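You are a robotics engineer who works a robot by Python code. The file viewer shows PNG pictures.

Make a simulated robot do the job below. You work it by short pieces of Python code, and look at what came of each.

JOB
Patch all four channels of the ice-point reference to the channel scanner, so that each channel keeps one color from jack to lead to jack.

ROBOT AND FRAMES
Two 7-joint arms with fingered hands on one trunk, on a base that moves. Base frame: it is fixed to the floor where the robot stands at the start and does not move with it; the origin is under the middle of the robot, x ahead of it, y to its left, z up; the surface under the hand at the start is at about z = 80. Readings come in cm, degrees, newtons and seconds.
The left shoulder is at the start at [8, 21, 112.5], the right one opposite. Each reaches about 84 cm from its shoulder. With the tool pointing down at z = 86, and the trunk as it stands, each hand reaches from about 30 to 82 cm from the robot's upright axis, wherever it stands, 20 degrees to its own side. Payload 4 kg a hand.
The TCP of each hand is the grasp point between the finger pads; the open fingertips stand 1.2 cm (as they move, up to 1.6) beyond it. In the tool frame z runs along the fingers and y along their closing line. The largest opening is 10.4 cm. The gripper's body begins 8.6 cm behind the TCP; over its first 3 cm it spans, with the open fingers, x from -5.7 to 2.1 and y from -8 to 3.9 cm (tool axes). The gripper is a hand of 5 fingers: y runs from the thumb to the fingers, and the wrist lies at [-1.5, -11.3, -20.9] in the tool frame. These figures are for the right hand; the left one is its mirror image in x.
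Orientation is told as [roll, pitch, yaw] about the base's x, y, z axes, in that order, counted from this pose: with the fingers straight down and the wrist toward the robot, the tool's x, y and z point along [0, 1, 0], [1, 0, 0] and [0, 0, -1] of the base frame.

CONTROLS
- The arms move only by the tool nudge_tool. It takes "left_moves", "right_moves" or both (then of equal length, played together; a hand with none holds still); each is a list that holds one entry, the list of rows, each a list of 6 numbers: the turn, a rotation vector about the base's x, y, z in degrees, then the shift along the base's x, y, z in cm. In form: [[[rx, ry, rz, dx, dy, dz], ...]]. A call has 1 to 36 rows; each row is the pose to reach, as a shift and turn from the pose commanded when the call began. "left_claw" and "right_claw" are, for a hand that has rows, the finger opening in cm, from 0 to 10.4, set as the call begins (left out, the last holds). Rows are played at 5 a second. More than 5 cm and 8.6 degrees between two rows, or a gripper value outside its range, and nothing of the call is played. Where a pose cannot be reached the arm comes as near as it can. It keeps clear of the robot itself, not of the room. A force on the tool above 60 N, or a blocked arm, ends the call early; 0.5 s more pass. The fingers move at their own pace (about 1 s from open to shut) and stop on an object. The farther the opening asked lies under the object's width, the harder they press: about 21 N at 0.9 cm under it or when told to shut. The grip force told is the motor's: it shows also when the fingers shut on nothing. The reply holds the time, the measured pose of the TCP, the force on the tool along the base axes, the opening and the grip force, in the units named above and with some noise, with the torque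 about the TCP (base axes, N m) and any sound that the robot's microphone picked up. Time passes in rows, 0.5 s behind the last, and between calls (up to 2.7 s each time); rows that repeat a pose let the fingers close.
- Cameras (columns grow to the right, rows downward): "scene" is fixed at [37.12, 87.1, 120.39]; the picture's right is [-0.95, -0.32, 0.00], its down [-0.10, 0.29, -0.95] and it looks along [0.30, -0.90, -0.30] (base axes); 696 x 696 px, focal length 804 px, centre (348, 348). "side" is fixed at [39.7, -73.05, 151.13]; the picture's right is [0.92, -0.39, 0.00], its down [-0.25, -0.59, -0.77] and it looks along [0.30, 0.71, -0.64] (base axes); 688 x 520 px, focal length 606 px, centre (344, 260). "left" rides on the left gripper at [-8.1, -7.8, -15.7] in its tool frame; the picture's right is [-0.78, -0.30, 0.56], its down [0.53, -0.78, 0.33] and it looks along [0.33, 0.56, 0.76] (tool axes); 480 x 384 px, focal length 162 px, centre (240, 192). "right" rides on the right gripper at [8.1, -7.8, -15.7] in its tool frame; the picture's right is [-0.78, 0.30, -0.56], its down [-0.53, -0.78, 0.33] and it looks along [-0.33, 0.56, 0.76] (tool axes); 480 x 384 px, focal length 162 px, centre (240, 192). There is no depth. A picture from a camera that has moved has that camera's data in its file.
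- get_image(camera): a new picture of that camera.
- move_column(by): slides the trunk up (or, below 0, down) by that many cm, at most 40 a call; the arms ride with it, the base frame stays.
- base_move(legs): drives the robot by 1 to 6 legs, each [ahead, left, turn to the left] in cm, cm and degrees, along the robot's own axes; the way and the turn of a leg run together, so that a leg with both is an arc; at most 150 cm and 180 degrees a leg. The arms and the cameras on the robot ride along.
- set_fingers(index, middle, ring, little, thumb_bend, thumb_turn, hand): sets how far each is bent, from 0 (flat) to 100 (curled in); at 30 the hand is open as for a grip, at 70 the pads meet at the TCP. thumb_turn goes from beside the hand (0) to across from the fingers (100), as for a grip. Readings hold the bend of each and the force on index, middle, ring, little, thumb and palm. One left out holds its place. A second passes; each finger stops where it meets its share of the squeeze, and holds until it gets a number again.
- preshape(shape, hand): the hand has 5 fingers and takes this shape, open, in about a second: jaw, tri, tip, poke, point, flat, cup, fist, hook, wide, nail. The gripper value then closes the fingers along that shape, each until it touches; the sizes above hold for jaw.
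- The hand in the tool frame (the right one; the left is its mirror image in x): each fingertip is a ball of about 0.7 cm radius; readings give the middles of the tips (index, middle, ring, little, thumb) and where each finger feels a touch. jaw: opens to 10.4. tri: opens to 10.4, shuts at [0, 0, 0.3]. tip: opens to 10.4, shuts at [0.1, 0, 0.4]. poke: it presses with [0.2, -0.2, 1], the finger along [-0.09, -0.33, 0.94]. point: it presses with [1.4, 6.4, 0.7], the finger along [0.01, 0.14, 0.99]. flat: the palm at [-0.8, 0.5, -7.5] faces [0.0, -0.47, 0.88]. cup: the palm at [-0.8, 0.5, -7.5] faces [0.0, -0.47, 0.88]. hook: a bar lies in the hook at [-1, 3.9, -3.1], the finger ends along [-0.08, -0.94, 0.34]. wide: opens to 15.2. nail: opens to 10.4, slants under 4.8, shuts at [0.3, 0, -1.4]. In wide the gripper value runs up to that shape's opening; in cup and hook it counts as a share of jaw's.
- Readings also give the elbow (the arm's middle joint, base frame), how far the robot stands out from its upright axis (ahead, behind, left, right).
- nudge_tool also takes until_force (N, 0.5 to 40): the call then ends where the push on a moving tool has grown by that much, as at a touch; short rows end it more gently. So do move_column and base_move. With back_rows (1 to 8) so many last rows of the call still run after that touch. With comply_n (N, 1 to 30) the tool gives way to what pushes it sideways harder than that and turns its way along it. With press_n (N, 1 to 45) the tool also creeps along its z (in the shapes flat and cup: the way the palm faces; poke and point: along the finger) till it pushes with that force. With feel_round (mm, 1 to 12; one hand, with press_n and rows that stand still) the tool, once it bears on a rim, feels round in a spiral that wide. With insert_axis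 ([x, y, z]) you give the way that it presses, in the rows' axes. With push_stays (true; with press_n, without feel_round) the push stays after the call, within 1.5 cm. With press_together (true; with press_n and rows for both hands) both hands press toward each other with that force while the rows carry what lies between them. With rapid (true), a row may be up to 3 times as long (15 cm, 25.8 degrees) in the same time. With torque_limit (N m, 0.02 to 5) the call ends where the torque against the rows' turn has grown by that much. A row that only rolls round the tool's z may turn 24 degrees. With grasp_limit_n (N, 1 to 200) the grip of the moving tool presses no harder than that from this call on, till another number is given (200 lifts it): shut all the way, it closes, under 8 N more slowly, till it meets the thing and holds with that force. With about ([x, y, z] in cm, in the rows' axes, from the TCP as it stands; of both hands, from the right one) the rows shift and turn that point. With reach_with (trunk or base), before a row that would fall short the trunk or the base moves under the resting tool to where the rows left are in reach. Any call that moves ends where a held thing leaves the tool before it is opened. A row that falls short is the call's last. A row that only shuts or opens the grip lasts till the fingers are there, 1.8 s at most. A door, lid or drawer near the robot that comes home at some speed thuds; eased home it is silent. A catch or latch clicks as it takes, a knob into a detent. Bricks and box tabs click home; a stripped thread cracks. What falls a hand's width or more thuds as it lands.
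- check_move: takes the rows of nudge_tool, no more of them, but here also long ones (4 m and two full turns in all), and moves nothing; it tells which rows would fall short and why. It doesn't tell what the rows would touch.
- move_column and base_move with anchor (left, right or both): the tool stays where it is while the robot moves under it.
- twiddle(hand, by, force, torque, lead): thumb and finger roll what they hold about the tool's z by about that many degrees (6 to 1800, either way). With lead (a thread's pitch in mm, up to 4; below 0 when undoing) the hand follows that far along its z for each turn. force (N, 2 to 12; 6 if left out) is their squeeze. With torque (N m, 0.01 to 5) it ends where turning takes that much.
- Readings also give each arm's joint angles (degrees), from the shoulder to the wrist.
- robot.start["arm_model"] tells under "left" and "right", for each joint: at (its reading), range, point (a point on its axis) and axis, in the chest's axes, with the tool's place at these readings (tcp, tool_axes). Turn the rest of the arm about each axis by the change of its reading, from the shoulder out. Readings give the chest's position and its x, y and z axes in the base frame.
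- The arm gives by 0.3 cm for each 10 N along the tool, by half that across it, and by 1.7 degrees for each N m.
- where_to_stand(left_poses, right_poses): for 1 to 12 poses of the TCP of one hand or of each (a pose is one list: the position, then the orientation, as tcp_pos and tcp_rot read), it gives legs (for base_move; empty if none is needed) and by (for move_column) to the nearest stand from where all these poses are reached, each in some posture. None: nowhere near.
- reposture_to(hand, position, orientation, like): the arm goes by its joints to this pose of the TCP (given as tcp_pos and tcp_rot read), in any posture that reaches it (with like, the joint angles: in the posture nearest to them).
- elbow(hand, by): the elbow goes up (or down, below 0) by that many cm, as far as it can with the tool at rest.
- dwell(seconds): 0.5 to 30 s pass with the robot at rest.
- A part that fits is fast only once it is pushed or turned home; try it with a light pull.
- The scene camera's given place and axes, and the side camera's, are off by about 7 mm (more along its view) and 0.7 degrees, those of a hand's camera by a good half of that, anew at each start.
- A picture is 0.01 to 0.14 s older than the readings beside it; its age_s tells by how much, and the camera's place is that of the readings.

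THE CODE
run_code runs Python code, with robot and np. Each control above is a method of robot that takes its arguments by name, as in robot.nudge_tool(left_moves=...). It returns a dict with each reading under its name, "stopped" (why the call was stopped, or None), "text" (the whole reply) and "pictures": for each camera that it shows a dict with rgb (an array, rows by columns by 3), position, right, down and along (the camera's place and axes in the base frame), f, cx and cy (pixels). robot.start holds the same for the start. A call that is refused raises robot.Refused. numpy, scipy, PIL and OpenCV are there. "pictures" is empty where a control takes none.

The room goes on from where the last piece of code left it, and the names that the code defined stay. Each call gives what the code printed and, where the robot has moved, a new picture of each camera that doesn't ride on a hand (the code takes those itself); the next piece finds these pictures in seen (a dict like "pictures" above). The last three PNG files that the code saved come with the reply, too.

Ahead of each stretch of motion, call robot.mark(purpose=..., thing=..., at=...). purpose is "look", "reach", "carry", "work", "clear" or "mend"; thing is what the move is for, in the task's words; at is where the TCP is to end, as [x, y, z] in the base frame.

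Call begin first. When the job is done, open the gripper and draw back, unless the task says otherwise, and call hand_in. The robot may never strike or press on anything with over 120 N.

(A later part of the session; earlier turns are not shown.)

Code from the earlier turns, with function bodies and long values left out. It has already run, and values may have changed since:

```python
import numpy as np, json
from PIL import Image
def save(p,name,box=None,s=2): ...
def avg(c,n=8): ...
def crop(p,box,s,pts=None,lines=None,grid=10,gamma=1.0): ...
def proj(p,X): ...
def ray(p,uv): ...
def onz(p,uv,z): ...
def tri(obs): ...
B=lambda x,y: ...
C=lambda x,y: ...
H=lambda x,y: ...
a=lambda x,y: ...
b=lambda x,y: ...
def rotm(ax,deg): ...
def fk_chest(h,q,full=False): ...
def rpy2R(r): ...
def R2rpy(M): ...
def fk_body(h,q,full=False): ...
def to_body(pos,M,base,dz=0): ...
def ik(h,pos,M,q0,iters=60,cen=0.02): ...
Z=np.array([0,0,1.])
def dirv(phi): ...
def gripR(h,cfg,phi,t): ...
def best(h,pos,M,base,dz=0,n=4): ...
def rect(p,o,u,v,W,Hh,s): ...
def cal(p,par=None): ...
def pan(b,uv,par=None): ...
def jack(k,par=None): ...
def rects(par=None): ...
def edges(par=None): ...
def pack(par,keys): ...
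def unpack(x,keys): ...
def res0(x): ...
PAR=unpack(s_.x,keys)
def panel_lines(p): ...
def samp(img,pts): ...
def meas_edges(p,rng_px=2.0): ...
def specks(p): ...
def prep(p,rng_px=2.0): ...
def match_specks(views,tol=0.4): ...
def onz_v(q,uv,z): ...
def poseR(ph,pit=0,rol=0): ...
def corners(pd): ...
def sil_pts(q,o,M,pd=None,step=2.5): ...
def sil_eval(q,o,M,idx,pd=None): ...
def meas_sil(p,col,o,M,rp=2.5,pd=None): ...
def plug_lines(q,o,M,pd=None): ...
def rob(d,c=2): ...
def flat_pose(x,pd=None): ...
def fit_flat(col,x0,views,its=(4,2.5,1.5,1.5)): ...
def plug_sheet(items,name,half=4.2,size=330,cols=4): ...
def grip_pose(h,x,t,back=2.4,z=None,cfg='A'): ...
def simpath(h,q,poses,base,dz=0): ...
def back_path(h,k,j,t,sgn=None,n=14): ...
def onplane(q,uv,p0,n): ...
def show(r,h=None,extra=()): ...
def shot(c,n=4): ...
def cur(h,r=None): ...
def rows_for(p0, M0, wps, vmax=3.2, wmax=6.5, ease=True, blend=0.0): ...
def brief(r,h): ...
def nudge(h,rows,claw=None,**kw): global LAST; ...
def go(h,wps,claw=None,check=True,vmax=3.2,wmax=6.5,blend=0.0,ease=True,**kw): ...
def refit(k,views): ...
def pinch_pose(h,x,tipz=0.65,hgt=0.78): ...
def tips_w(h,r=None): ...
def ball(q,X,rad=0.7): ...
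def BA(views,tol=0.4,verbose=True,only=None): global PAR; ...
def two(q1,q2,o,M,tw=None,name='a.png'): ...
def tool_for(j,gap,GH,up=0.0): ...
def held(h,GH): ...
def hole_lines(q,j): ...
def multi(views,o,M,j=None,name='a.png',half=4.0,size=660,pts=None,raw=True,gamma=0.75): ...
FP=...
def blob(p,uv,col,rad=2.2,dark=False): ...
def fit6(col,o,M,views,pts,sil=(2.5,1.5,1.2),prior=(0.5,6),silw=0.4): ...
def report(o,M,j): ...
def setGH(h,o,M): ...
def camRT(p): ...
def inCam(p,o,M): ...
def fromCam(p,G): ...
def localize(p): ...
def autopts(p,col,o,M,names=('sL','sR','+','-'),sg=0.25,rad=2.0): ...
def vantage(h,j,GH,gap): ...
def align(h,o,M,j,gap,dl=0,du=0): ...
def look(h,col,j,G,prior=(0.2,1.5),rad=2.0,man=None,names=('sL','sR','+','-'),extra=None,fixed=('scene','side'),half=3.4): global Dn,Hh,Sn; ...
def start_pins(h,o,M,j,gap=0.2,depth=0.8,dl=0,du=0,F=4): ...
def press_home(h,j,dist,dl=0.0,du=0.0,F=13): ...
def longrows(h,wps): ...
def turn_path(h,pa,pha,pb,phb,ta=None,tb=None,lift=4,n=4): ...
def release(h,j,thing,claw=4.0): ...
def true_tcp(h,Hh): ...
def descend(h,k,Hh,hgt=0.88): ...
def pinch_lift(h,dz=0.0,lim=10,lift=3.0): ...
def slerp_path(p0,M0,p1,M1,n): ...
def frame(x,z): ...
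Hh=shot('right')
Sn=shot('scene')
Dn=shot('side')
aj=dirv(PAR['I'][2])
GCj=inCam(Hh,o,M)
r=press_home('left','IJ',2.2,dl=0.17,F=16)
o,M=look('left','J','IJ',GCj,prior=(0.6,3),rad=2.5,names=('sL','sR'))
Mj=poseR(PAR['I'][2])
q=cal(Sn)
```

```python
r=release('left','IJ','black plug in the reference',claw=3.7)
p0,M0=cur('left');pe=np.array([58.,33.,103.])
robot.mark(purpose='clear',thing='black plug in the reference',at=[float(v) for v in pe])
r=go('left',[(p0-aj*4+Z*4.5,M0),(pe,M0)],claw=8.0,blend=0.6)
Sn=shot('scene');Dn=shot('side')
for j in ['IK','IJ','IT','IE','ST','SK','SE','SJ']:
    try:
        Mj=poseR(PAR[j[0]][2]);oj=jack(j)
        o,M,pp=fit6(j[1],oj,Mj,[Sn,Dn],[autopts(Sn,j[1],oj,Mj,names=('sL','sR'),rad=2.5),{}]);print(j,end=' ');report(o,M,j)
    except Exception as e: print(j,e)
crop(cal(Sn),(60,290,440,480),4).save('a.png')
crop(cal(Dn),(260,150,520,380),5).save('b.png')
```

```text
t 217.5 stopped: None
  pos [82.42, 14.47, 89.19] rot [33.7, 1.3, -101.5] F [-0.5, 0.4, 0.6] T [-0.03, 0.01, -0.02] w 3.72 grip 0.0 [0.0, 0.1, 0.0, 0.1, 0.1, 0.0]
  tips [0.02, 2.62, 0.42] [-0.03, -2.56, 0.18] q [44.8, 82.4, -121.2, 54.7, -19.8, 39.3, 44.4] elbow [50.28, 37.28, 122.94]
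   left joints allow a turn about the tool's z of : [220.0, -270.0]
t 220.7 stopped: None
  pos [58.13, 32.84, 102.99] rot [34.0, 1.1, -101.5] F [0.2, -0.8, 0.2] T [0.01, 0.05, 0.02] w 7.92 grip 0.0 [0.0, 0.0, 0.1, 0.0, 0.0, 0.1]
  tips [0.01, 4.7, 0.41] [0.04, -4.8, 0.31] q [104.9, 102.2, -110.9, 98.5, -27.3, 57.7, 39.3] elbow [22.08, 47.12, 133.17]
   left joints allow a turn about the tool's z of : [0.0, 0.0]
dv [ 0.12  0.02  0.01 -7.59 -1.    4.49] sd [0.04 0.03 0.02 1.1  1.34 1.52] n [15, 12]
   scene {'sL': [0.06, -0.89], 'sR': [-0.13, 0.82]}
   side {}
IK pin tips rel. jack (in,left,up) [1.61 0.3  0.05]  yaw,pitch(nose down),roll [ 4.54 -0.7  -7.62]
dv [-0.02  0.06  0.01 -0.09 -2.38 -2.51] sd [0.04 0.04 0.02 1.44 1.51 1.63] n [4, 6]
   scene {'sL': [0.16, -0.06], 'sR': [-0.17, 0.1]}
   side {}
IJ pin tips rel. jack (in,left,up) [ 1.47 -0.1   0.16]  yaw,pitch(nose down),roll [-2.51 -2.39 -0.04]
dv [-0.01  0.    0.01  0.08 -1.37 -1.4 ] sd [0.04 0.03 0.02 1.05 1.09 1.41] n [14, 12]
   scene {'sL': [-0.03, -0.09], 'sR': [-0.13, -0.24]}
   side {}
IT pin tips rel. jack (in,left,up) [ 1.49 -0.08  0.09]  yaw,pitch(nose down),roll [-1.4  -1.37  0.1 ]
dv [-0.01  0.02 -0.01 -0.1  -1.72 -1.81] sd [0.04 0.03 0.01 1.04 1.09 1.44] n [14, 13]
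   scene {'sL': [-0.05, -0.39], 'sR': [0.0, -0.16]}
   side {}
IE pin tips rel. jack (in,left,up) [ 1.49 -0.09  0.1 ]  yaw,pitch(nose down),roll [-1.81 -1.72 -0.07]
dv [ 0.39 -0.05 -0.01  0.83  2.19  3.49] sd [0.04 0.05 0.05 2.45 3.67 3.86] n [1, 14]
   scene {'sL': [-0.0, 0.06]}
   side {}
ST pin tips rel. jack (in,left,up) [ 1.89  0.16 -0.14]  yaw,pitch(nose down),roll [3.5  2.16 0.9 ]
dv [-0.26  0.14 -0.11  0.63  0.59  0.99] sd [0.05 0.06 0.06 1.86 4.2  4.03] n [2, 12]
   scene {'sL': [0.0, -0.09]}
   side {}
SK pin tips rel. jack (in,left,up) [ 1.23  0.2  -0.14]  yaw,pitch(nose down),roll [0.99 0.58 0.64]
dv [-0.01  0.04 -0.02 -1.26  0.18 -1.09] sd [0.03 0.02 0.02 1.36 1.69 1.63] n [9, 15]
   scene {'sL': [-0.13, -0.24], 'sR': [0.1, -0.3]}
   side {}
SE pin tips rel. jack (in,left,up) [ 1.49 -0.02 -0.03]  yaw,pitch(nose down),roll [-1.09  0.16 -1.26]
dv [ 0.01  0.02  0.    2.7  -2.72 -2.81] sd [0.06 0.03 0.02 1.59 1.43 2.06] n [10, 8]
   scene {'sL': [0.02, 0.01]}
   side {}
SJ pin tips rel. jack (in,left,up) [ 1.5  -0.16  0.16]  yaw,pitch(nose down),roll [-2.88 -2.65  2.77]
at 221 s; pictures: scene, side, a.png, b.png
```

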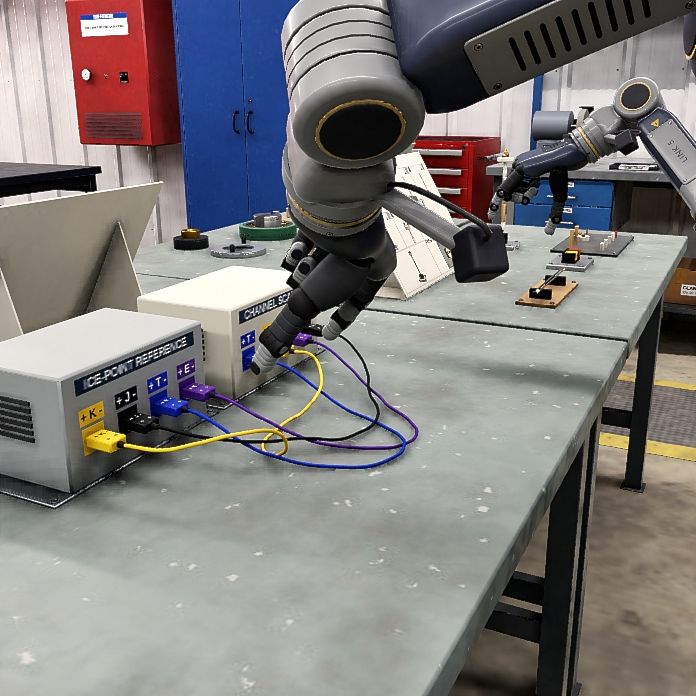

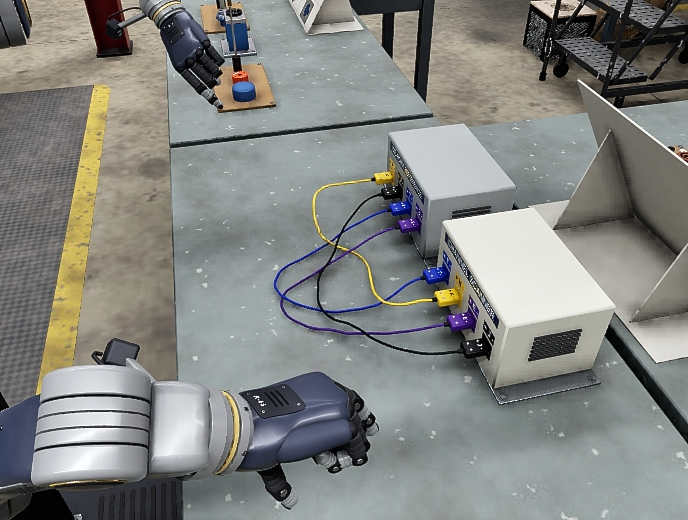

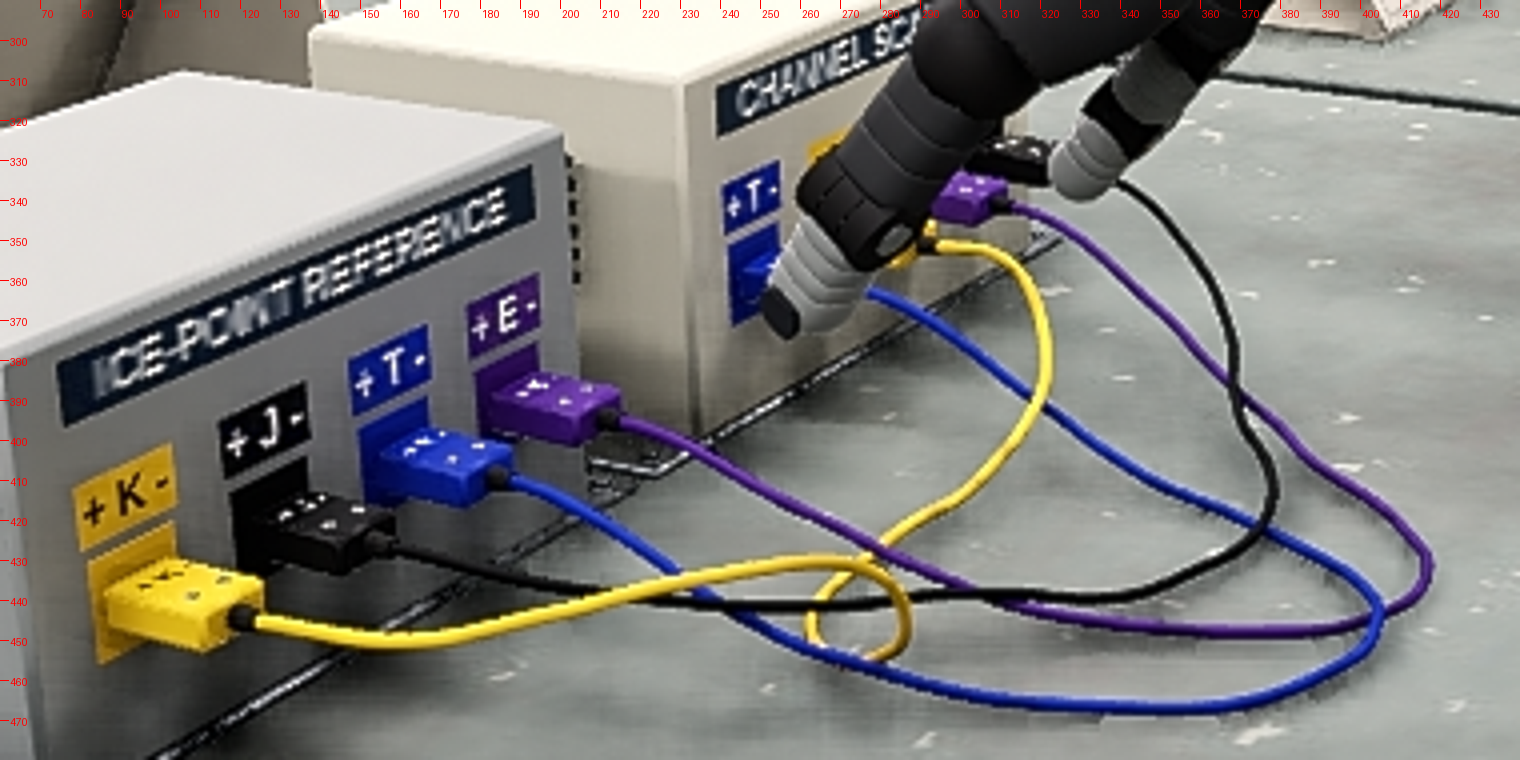

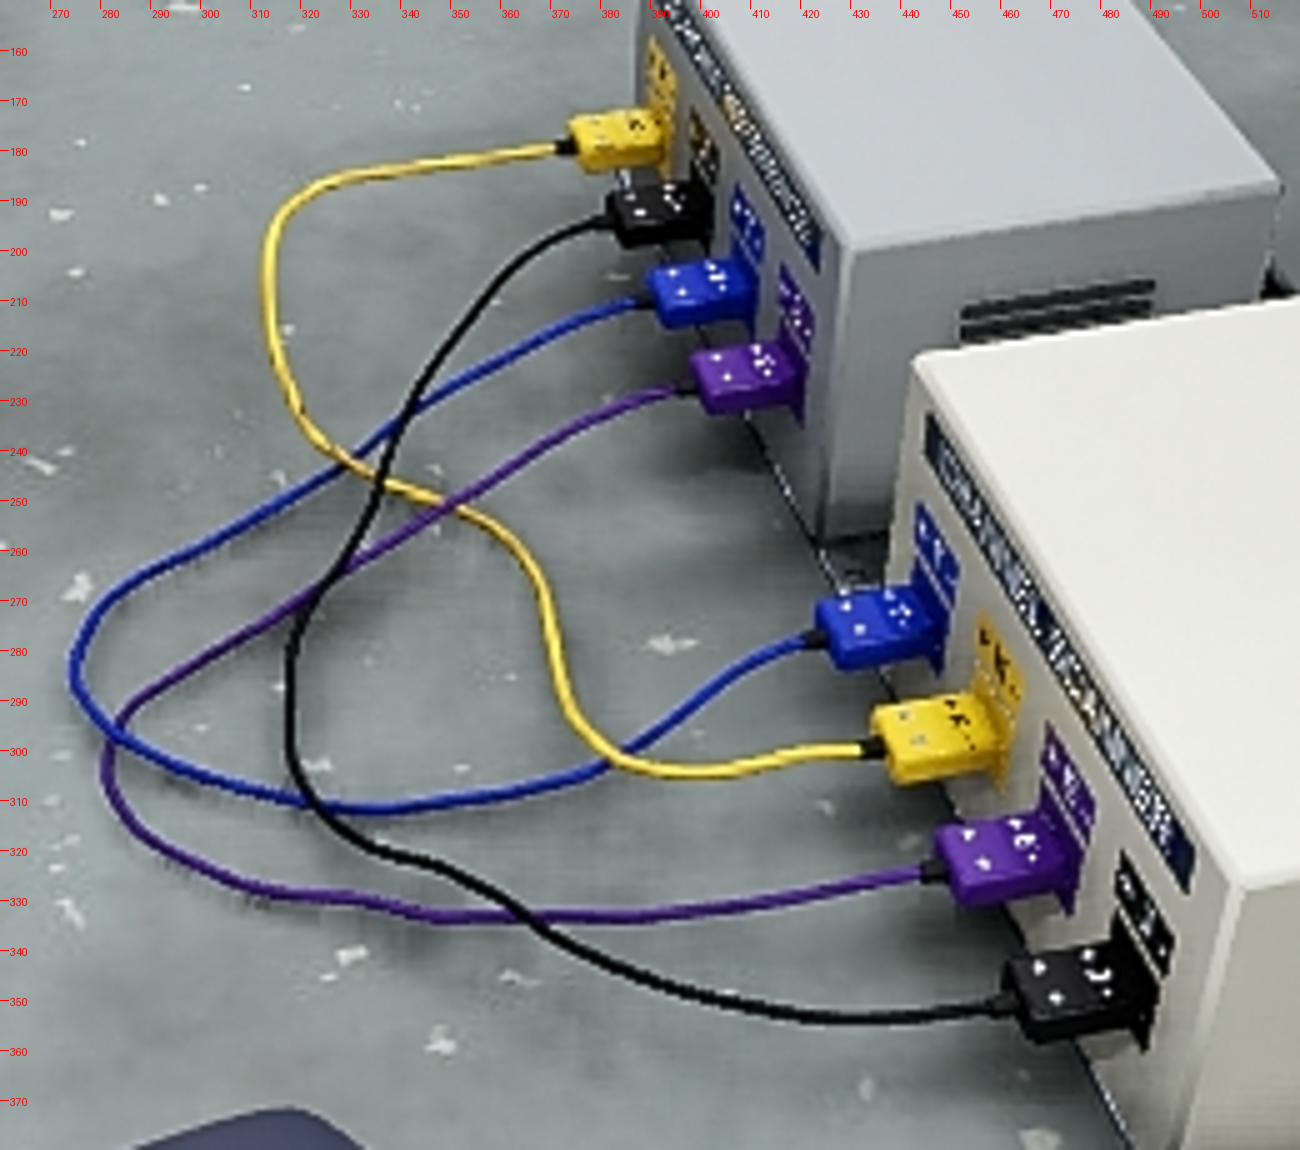

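```python
tiles=[]
for j in ['IK','IJ','IT','IE','ST','SK','SE','SJ']:
    Mj=poseR(PAR[j[0]][2]);oj=jack(j)
    vs=[Sn,Dn] if j[0]=='I' else [Dn]
    o,M,pp=fit6(j[1],oj,Mj,vs,[{} for _ in vs],prior=(0.4,0.7));print(j,end=' ');report(o,M,j)
    q=cal(Dn);cw=oj-Mj[:,0]*1.2;cc=proj(q,cw);hp=int(3.4*q['f']/((cw-q['position'])@q['along']));x,y=int(cc[0])-hp,int(cc[1])-hp
    tiles.append(crop(q,(x,y,x+2*hp,y+2*hp),390/(2*hp),lines=plug_lines(q,oj,Mj),gamma=0.75))
im=Image.new('RGB',(390*4,780))
for i,t in enumerate(tiles): im.paste(t,((i%4)*390,(i//4)*390))
im.save('a.png')
```

```text
dv [-0.01  0.01  0.03 -0.6  -0.16  0.01] sd [0.04 0.03 0.02 0.58 0.56 0.64] n [19, 13]
   scene {}
   side {}
IK pin tips rel. jack (in,left,up) [1.49 0.01 0.04]  yaw,pitch(nose down),roll [ 0.01 -0.16 -0.6 ]
dv [-0.02  0.06  0.03  0.02 -0.09  0.03] sd [0.06 0.06 0.03 0.7  0.69 0.69] n [2, 5]
   scene {}
   side {}
IJ pin tips rel. jack (in,left,up) [1.48 0.06 0.04]  yaw,pitch(nose down),roll [ 0.03 -0.09  0.02]
dv [ 0.03  0.    0.02 -0.25 -0.14 -0.11] sd [0.04 0.03 0.02 0.6  0.6  0.66] n [14, 13]
   scene {}
   side {}
IT pin tips rel. jack (in,left,up) [ 1.53 -0.    0.03]  yaw,pitch(nose down),roll [-0.11 -0.14 -0.25]
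dv [ 0.02  0.01  0.01  0.01 -0.31 -0.24] sd [0.04 0.03 0.02 0.6  0.6  0.66] n [14, 12]
   scene {}
   side {}
IE pin tips rel. jack (in,left,up) [ 1.52 -0.    0.03]  yaw,pitch(nose down),roll [-0.24 -0.31  0.01]
dv [ 0.2  -0.11  0.05  0.09 -0.07  0.04] sd [0.13 0.26 0.25 0.68 0.66 0.67] n [15]
   side {}
ST pin tips rel. jack (in,left,up) [ 1.7  -0.11  0.05]  yaw,pitch(nose down),roll [ 0.04 -0.07  0.09]
dv [ 0.23 -0.07  0.11  0.04  0.03 -0.06] sd [0.13 0.25 0.26 0.68 0.67 0.67] n [14]
   side {}
SK pin tips rel. jack (in,left,up) [ 1.73 -0.07  0.11]  yaw,pitch(nose down),roll [-0.06  0.03  0.04]
dv [-0.02  0.    0.02  0.03  0.23 -0.26] sd [0.13 0.24 0.27 0.68 0.66 0.65] n [15]
   side {}
SE pin tips rel. jack (in,left,up) [ 1.48 -0.01  0.01]  yaw,pitch(nose down),roll [-0.25  0.23  0.03]
dv [ 0.43 -0.07  0.12 -0.05  0.01 -0.05] sd [0.15 0.23 0.28 0.69 0.68 0.67] n [12]
   side {}
SJ pin tips rel. jack (in,left,up) [ 1.93 -0.07  0.11]  yaw,pitch(nose down),roll [-0.05  0.01 -0.05]
at 221 s; pictures: a.png
```

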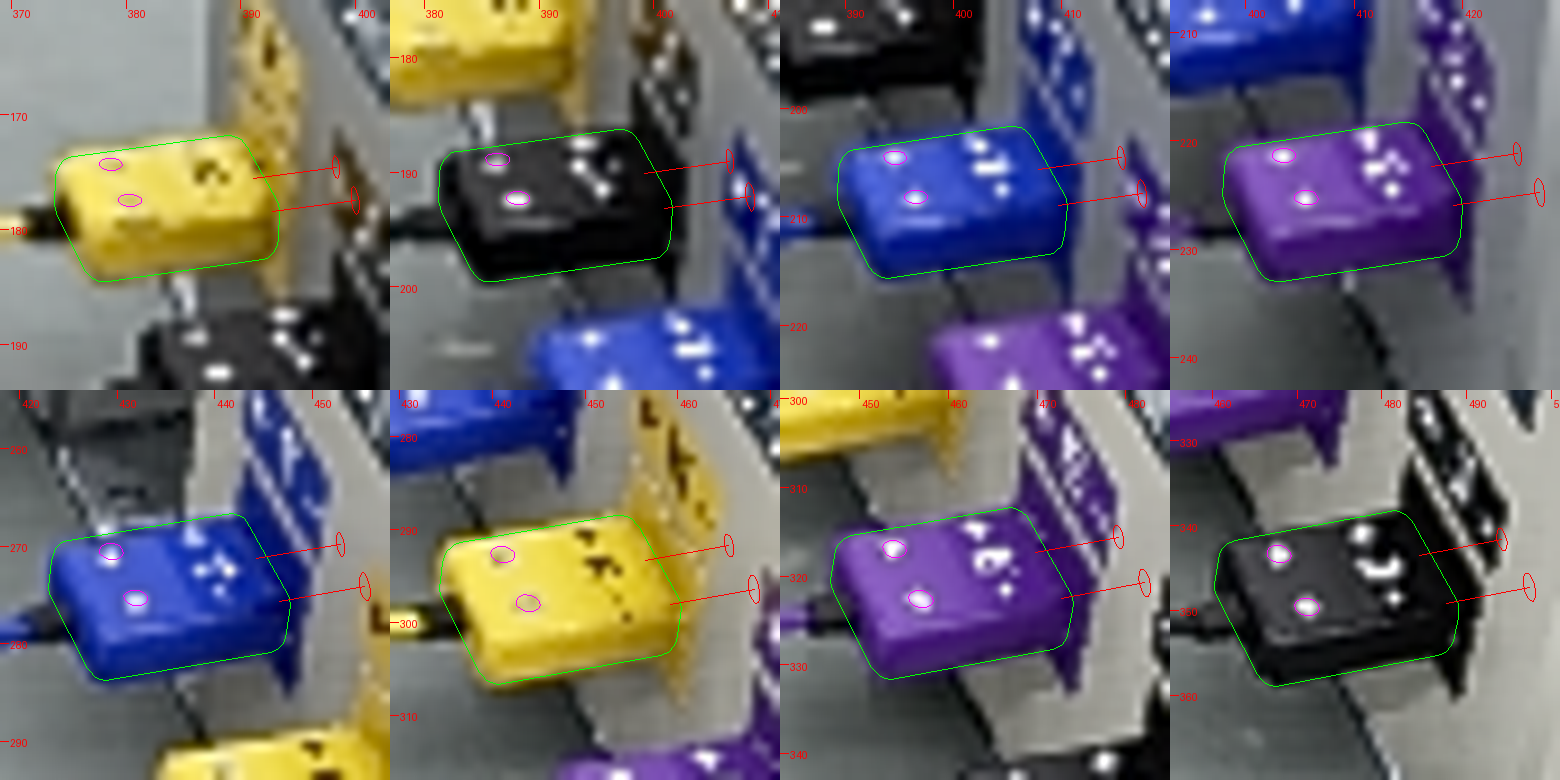

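Request:
hand_in()

```text
Handed in.
```

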